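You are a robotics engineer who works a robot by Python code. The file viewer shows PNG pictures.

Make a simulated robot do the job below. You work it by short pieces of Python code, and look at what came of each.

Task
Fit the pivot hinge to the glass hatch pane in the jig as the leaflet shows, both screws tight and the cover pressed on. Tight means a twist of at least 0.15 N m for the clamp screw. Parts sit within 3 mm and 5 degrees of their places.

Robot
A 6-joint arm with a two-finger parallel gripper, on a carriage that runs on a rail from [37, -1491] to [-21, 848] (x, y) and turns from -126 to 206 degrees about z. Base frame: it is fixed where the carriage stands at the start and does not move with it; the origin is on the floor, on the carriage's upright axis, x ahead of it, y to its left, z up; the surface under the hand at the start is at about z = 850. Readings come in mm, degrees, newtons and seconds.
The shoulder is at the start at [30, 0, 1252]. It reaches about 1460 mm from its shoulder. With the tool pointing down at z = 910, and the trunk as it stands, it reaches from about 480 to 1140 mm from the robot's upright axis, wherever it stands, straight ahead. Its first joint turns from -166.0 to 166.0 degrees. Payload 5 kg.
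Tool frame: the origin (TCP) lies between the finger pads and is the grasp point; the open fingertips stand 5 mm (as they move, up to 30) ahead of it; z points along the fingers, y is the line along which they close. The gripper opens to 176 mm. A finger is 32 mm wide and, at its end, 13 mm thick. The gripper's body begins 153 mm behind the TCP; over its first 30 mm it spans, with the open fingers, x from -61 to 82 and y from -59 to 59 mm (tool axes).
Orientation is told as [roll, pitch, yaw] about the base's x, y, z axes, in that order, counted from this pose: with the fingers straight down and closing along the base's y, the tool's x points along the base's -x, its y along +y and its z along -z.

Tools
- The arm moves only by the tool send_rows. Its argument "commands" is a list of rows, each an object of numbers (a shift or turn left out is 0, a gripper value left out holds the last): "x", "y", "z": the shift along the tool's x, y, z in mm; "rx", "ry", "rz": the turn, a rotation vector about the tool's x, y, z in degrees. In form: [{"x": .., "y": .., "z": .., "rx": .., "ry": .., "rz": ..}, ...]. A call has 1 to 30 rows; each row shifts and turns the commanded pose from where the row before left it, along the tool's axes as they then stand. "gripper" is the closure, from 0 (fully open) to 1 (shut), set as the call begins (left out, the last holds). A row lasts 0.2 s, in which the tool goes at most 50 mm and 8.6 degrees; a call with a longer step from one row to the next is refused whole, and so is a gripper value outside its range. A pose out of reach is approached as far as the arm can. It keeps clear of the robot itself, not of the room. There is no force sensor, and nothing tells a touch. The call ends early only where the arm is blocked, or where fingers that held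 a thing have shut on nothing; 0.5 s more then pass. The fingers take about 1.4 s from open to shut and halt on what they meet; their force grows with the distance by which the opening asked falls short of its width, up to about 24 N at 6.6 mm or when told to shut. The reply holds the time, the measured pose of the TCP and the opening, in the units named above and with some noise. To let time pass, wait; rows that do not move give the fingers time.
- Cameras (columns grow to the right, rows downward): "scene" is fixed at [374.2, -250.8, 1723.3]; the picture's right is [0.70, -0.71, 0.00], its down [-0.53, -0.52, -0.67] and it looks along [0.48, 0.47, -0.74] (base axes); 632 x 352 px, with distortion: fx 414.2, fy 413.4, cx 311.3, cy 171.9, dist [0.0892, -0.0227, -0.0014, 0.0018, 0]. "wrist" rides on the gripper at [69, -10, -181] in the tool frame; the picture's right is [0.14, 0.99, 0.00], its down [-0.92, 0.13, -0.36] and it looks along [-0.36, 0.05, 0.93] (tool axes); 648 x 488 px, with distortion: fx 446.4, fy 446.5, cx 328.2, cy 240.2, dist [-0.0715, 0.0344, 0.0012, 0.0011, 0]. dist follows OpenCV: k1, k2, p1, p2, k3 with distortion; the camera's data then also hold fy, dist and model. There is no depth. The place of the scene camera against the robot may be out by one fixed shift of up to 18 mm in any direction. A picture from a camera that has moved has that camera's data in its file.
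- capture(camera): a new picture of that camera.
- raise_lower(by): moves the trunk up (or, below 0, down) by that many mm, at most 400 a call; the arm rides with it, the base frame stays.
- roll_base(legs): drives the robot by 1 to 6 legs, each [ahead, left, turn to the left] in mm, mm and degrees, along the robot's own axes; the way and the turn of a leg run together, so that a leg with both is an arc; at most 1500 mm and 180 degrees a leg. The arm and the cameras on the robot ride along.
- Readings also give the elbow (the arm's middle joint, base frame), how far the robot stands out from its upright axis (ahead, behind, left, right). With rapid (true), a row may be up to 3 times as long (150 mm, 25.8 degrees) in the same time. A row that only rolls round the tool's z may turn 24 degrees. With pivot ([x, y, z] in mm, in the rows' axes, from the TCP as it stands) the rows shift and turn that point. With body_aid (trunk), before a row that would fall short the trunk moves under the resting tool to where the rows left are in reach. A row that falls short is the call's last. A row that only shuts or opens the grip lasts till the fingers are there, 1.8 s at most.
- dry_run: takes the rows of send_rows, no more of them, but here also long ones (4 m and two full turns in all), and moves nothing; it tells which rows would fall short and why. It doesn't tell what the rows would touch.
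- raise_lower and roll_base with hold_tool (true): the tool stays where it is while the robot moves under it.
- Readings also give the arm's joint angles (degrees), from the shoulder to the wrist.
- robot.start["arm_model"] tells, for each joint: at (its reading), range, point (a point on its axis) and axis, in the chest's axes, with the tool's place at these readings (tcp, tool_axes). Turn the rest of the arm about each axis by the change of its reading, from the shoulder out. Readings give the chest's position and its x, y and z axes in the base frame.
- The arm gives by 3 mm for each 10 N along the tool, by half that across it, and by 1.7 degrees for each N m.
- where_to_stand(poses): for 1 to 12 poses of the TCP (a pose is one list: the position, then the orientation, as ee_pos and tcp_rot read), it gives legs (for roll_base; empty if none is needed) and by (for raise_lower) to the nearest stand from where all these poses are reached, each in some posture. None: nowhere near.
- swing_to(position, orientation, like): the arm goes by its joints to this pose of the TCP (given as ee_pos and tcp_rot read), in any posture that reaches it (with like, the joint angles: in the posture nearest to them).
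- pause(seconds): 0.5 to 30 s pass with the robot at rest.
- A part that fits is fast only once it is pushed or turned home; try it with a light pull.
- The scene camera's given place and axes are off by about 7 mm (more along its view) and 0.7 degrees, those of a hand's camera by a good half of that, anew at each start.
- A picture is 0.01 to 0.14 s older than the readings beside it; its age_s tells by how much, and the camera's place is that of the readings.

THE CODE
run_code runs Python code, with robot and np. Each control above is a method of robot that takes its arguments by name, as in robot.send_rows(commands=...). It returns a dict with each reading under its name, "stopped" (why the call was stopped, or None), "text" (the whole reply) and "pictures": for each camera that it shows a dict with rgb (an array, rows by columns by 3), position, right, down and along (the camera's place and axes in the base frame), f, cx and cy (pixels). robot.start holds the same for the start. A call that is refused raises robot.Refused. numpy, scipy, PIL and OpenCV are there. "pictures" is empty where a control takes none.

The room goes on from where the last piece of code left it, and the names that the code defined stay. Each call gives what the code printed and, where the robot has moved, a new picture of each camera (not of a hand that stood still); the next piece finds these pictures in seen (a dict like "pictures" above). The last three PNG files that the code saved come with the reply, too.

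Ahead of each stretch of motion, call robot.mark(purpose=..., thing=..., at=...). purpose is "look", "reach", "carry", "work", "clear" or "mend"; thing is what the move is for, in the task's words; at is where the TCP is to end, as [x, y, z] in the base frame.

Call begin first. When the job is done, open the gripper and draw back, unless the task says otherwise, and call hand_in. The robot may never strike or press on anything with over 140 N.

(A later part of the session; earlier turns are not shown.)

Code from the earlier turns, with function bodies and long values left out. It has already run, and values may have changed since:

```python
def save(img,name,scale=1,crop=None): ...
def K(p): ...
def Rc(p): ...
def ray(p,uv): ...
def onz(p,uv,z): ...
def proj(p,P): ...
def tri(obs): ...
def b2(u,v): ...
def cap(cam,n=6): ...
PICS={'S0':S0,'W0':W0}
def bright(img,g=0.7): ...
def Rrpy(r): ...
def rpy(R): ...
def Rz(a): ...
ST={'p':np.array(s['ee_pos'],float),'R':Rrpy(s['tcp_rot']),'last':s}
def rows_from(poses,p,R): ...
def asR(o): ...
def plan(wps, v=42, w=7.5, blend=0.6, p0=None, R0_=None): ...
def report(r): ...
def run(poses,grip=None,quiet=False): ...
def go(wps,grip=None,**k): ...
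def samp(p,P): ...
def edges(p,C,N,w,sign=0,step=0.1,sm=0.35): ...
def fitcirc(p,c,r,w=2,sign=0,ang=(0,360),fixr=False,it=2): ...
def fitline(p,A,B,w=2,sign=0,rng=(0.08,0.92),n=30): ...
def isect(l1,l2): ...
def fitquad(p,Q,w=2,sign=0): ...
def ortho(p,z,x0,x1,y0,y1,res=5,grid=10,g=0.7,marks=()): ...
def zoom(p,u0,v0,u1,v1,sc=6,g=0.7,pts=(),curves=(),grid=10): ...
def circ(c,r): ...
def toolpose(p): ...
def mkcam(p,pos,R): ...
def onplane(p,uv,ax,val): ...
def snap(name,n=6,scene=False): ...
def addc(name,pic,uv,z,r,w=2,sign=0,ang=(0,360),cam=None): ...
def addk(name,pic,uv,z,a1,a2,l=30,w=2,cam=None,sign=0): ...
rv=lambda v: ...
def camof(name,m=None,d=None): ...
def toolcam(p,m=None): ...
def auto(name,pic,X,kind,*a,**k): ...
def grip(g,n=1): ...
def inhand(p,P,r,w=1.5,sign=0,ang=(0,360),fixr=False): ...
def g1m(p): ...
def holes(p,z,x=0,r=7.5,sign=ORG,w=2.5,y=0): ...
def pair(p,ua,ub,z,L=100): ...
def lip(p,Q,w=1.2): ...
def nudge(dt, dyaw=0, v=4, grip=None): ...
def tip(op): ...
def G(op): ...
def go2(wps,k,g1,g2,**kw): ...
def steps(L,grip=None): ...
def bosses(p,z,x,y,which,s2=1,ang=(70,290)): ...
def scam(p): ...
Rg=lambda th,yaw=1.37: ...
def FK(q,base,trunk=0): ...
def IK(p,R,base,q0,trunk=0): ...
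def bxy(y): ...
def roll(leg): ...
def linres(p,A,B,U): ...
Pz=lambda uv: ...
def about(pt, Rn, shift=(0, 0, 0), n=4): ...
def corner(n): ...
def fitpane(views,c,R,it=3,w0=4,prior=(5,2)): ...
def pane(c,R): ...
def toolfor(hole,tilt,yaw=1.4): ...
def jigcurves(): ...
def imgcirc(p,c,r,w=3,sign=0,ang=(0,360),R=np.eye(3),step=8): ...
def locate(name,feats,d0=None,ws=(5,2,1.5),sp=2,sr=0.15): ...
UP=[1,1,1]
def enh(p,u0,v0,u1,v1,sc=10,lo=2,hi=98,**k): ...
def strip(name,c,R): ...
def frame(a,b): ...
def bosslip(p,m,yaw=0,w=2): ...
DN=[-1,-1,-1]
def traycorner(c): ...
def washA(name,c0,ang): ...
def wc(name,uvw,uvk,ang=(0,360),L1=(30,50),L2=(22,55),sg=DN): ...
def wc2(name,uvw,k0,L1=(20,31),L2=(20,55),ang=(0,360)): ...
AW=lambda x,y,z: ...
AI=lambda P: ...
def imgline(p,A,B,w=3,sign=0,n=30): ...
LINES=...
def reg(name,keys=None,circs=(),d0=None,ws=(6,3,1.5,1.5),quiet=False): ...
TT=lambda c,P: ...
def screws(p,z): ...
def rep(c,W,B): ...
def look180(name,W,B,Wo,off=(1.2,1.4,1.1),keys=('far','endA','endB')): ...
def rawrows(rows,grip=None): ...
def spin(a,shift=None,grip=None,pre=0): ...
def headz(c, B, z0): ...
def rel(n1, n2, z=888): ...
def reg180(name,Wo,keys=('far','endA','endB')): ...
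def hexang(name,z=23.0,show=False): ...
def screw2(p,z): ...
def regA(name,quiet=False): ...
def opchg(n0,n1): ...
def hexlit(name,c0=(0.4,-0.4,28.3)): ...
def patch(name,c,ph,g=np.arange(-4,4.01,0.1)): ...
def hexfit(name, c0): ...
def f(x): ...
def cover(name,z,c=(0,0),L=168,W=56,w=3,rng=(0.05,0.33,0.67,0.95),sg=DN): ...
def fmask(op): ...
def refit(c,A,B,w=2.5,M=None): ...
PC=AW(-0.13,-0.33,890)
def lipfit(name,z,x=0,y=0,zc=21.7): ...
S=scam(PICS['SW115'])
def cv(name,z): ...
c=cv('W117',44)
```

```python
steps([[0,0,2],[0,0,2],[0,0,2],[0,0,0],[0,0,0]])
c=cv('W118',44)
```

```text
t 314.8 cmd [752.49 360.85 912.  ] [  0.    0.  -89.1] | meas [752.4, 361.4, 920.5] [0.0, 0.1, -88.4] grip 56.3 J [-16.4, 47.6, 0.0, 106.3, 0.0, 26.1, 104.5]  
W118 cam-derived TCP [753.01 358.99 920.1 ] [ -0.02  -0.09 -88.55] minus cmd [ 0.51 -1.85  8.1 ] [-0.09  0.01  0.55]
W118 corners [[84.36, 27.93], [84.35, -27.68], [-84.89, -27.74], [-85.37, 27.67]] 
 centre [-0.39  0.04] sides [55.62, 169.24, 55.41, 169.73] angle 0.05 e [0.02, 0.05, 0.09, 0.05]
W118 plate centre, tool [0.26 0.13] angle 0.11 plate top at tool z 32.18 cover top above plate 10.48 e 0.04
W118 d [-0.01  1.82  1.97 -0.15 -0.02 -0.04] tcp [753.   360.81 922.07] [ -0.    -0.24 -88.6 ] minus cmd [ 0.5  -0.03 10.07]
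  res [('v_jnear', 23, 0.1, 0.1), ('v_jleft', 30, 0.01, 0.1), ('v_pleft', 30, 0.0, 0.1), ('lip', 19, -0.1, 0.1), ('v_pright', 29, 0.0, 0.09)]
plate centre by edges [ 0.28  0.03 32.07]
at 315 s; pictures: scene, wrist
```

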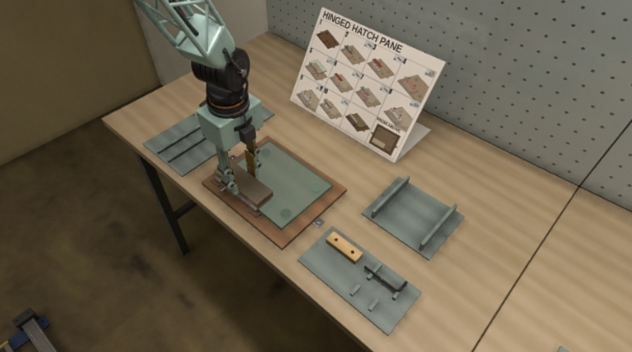

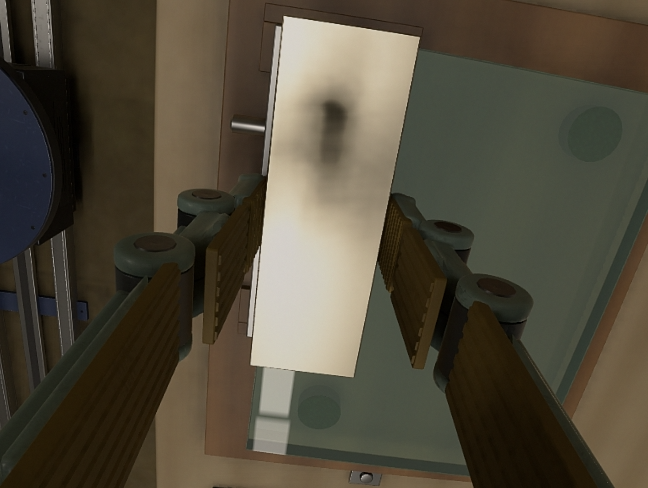

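```python
steps([[0,0,-4],[0,0,-3.5],[0,0,-1.3],[0,0,-0.9],[0,0,0]])
def cv2(name,z):
    p=snap(name,10,True);K_=cover(name,19.9,c=(0.3,0),L=167.8,W=55.2,w=1.5,rng=(0.03,0.3,0.7,0.97),sg=DN)
    Lc=(np.linalg.norm(K_[1]-K_[2])+np.linalg.norm(K_[0]-K_[3]))/2;zc=(19.9+175.7)*167.93/Lc-175.7;print('cover top at tool z %.2f'%zc);lipfit(name,z,zc=zc)
    c=reg(name,['v_jnear','v_jleft','v_pleft','lip','v_pright'],ws=(5,3,1.5,1.2));print('plate centre by edges',TT(c,PC));return c
c=cv2('W119',43)
```

```text
t 315.9 cmd [752.49 360.85 921.7 ] [  0.    0.  -89.1] | meas [752.4, 361.4, 920.4] [-0.1, 0.1, -88.4] grip 56.3 J [-16.4, 47.5, 0.0, 106.4, 0.1, 26.1, 104.5]  
W119 cam-derived TCP [753.03 359.   920.09] [ -0.07  -0.08 -88.56] minus cmd [ 0.54 -1.85 -1.61] [-0.08  0.07  0.54]
Traceback (most recent call last):
  File "code7", line 38, in fitline
    E,m=edges(p,C,np.tile(N,(len(u),1)),w if k==0 else min(w,1.0),sign);ok=m>0.3*np.median(m[m>0])
        ~~~~~^^^^^^^^^^^^^^^^^^^^^^^^^^^^^^^^^^^^^^^^^^^^^^^^^^^^^^^^^^
  File "code7", line 10, in edges
    I=samp(p,C[:,None,:]+N[:,None,:]*t[None,:,None])
  File "code7", line 5, in samp
    P=np.asarray(P,float);uv=proj(p,P.reshape(-1,3)).reshape(-1,2)
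                             ~~~~^^^^^^^^^^^^^^^^^^^
  File "code2", line 19, in proj
    uv,_=cv2.projectPoints(c,np.zeros(3),np.zeros(3),K(p),np.array(p['dist'],float))
         ^^^^^^^^^^^^^^^^^
AttributeError: 'function' object has no attribute 'projectPoints'
at 316 s; pictures: scene, wrist
```

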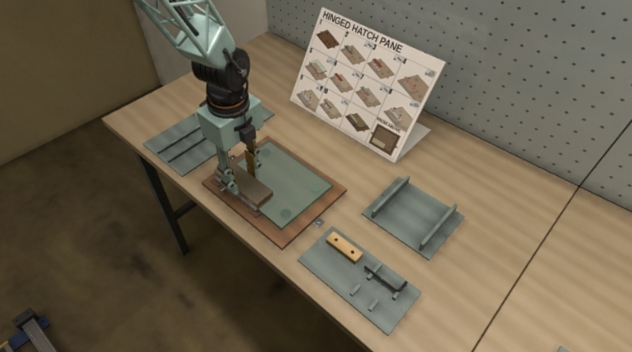

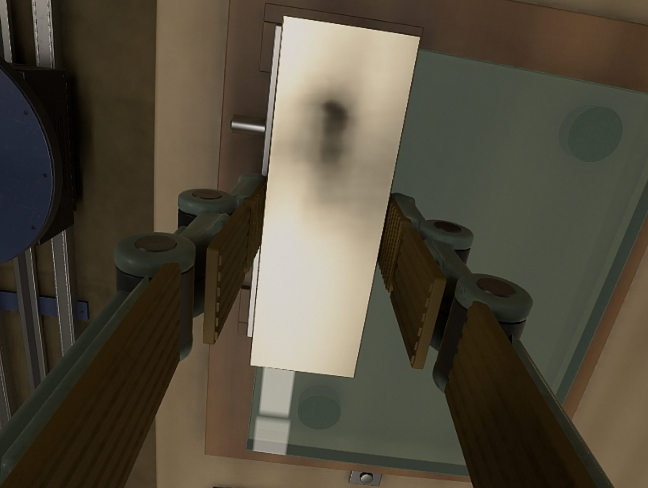

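```python
import cv2
def covchk(name,z,zc0=19.9):
    K_=cover(name,zc0,c=(0.3,0),L=167.8,W=55.2,w=2,rng=(0.03,0.3,0.7,0.97),sg=DN)
    Lc=(np.linalg.norm(K_[1]-K_[2])+np.linalg.norm(K_[0]-K_[3]))/2;zc=(zc0+175.7)*167.93/Lc-175.7;print('cover top at tool z %.2f'%zc);lipfit(name,z,zc=zc)
    c=reg(name,['v_jnear','v_jleft','v_pleft','lip','v_pright'],ws=(5,3,1.5,1.2));print('plate centre by edges',TT(c,PC));return c
c=covchk('W119',43)
assert abs(c['tcp'][2]-922.1)<0.6
robot.mark(purpose='clear',thing='cover',at=[753.0,361.0,1010.0])
grip(G(84));snap('W120',10,True);c=covchk('W120',44.5,21.5)
```

```text
W119 corners [[84.2, 27.65], [84.18, -27.5], [-83.63, -27.57], [-84.17, 27.39]] 
 centre [ 0.14 -0.01] sides [55.14, 167.81, 54.96, 168.37] angle 0.06 e [0.03, 0.05, 0.08, 0.04]
cover top at tool z 19.71
W119 plate centre, tool [0.24 0.17] angle 0.12 plate top at tool z 31.95 cover top above plate 12.24 e 0.04
W119 d [-0.04  1.81  1.9  -0.14 -0.04 -0.04] tcp [752.99 360.8  921.99] [ -0.04  -0.22 -88.6 ] minus cmd [ 0.5  -0.04  0.29]
  res [('v_jnear', 23, 0.1, 0.1), ('v_jleft', 30, -0.01, 0.09), ('v_pleft', 30, -0.01, 0.11), ('lip', 19, -0.09, 0.12), ('v_pright', 29, 0.0, 0.08)]
plate centre by edges [ 0.28  0.05 31.99]
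t 316.7 cmd [752.49 360.85 921.7 ] [  0.    0.  -89.1] | meas [753.4, 361.2, 922.8] [-0.1, 0.1, -88.4] grip 84.5 J [-16.4, 47.5, 0.0, 106.3, 0.1, 26.3, 104.5]  
W120 cam-derived TCP [753.41 360.71 921.6 ] [ -0.07  -0.01 -88.65] minus cmd [ 0.92 -0.14 -0.1 ] [-0.01  0.07  0.45]
W120 corners [[83.21, 26.82], [83.18, -28.29], [-84.56, -28.43], [-85.12, 26.54]] 
 centre [-0.82 -0.84] sides [55.11, 167.74, 54.98, 168.33] angle 0.07 e [0.03, 0.05, 0.09, 0.04]
cover top at tool z 21.37
W120 plate centre, tool [-0.69 -0.69] angle 0.12 plate top at tool z 33.75 cover top above plate 12.38 e 0.04
W120 d [ 0.41  1.08  2.05 -0.17 -0.04  0.03] tcp [753.82 361.79 923.65] [ -0.04  -0.18 -88.62] minus cmd [1.33 0.94 1.95]
  res [('v_jnear', 22, 0.1, 0.15), ('v_jleft', 30, 0.09, 0.09), ('v_pleft', 30, -0.01, 0.15), ('lip', 19, -0.1, 0.1), ('v_pright', 29, 0.01, 0.11)]
plate centre by edges [-0.7  -0.81 33.65]
at 317 s; pictures: scene, wrist
```

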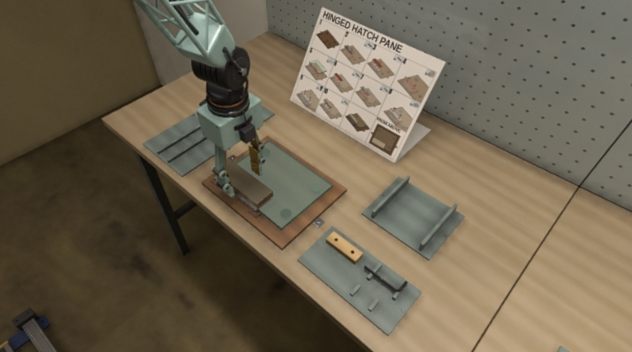

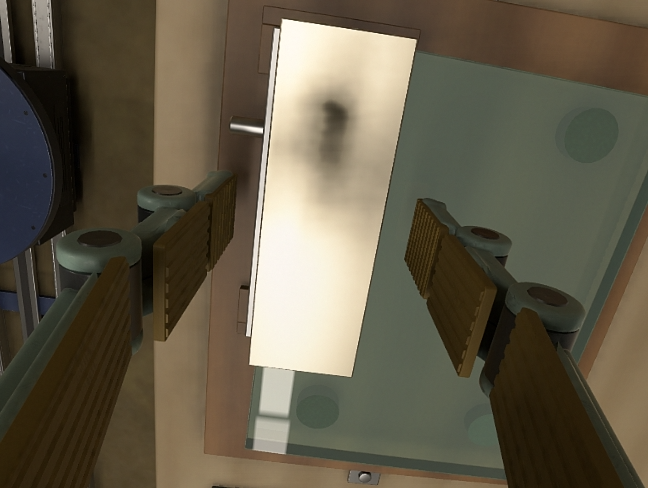

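```python
robot.mark(purpose='clear',thing='cover',at=[753.0,361.0,1060.0])
p0=ST['p'].copy()
go([(p0+[0,0,20],None,12),(p0+[0,0,138],None,36)])
p=snap('W121',8,True);save(bright(p['rgb'],0.8),'a.png',2)
S=scam(PICS['SW121']);save(zoom(S,180,110,480,352,4,0.9,grid=0),'b.png')
```

```text
t 318.6 cmd [ 752.49  360.85 1059.7 ] [  0.    0.  -89.1] | meas [752.8, 362.6, 1060.6] [0.2, 0.0, -88.5] grip 84.5 J [-16.5, 37.7, 0.0, 104.7, 0.0, 37.3, 104.7]  
W121 cam-derived TCP [ 753.27  361.17 1059.39] [  0.21   0.03 -88.67] minus cmd [ 0.78  0.32 -0.31] [ 0.04 -0.21  0.43]
at 319 s; pictures: scene, wrist, a.png, b.png
```

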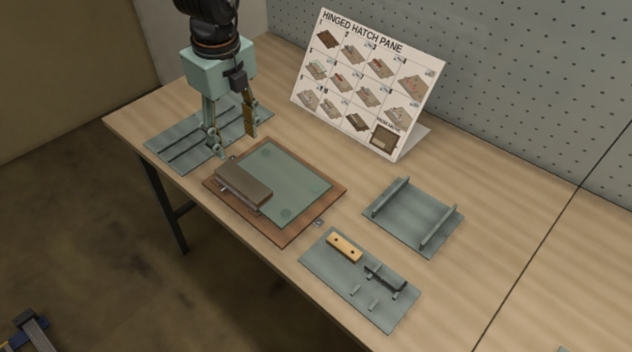

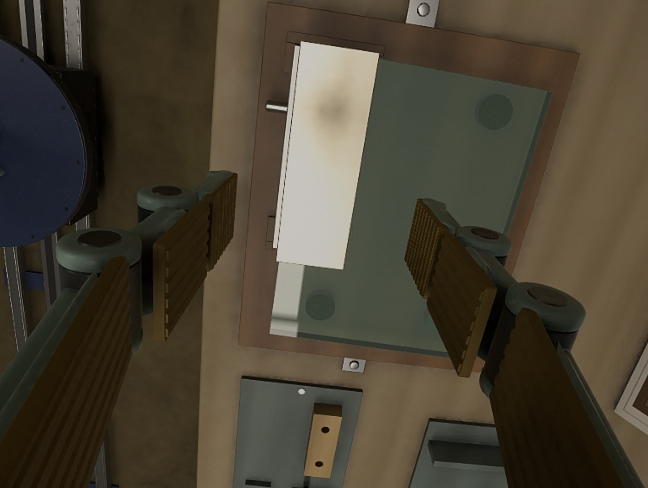

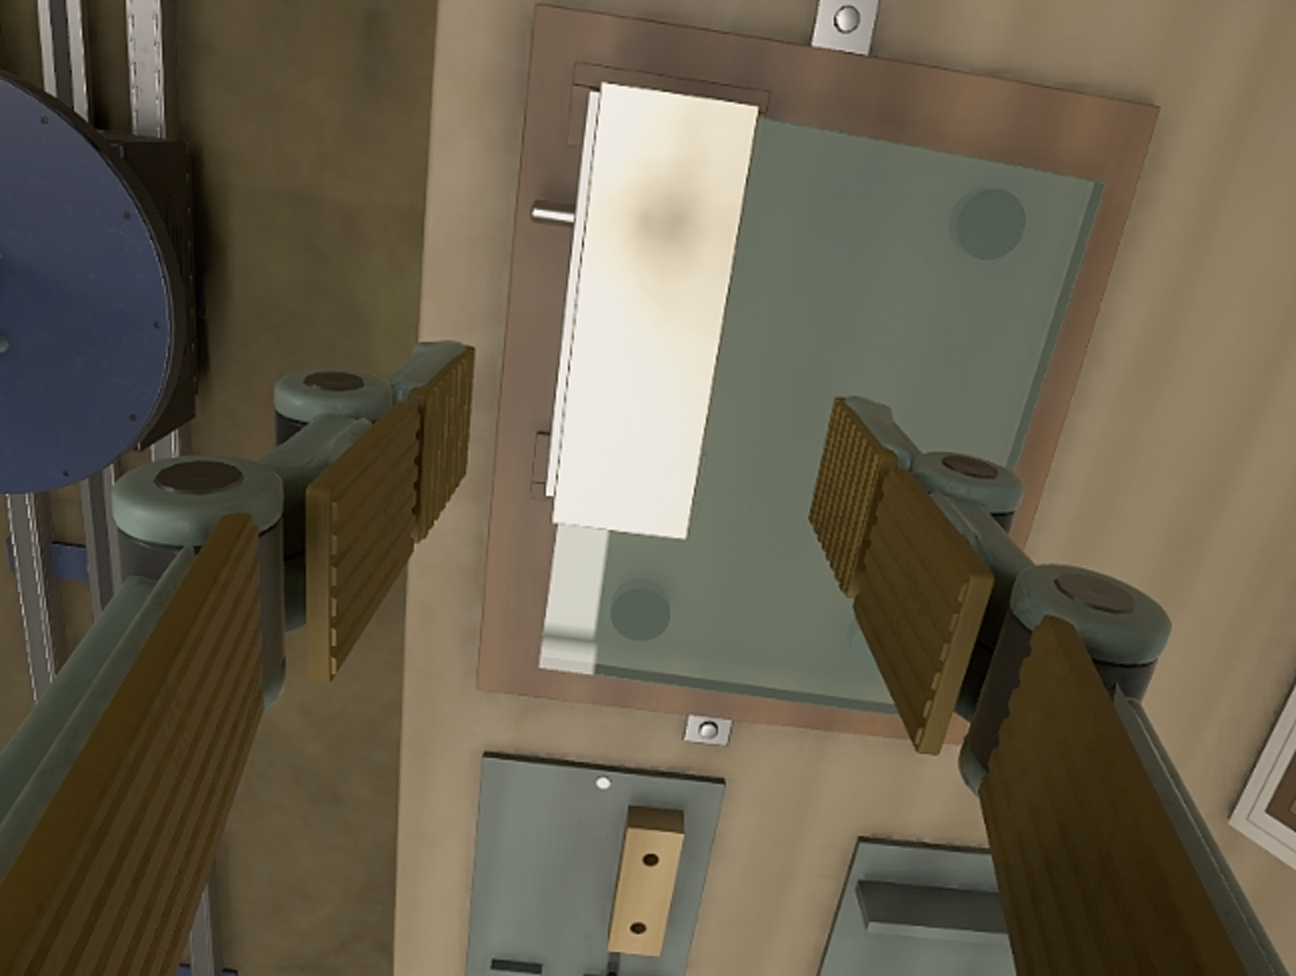

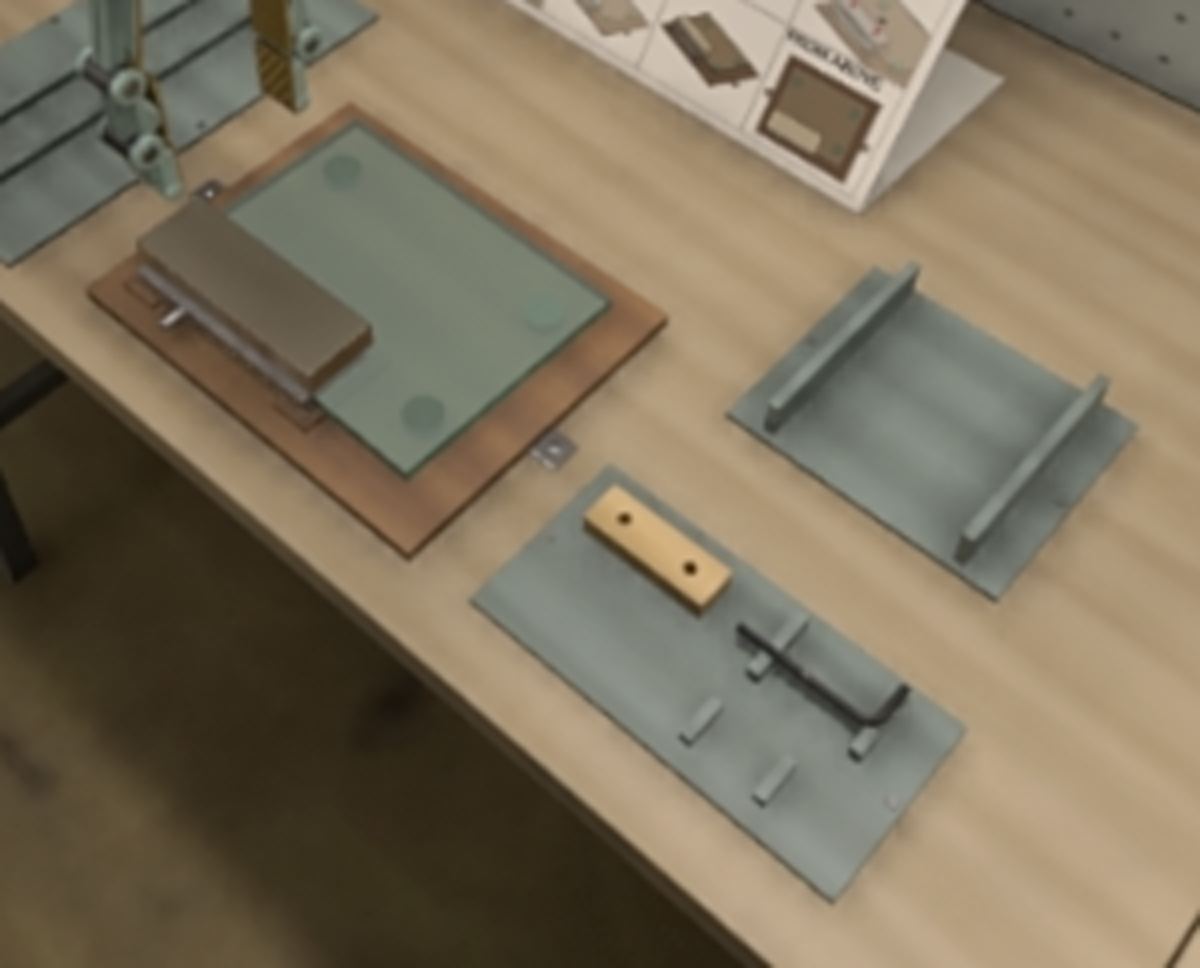

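Request:
hand_in()

```text
Handed in.
```

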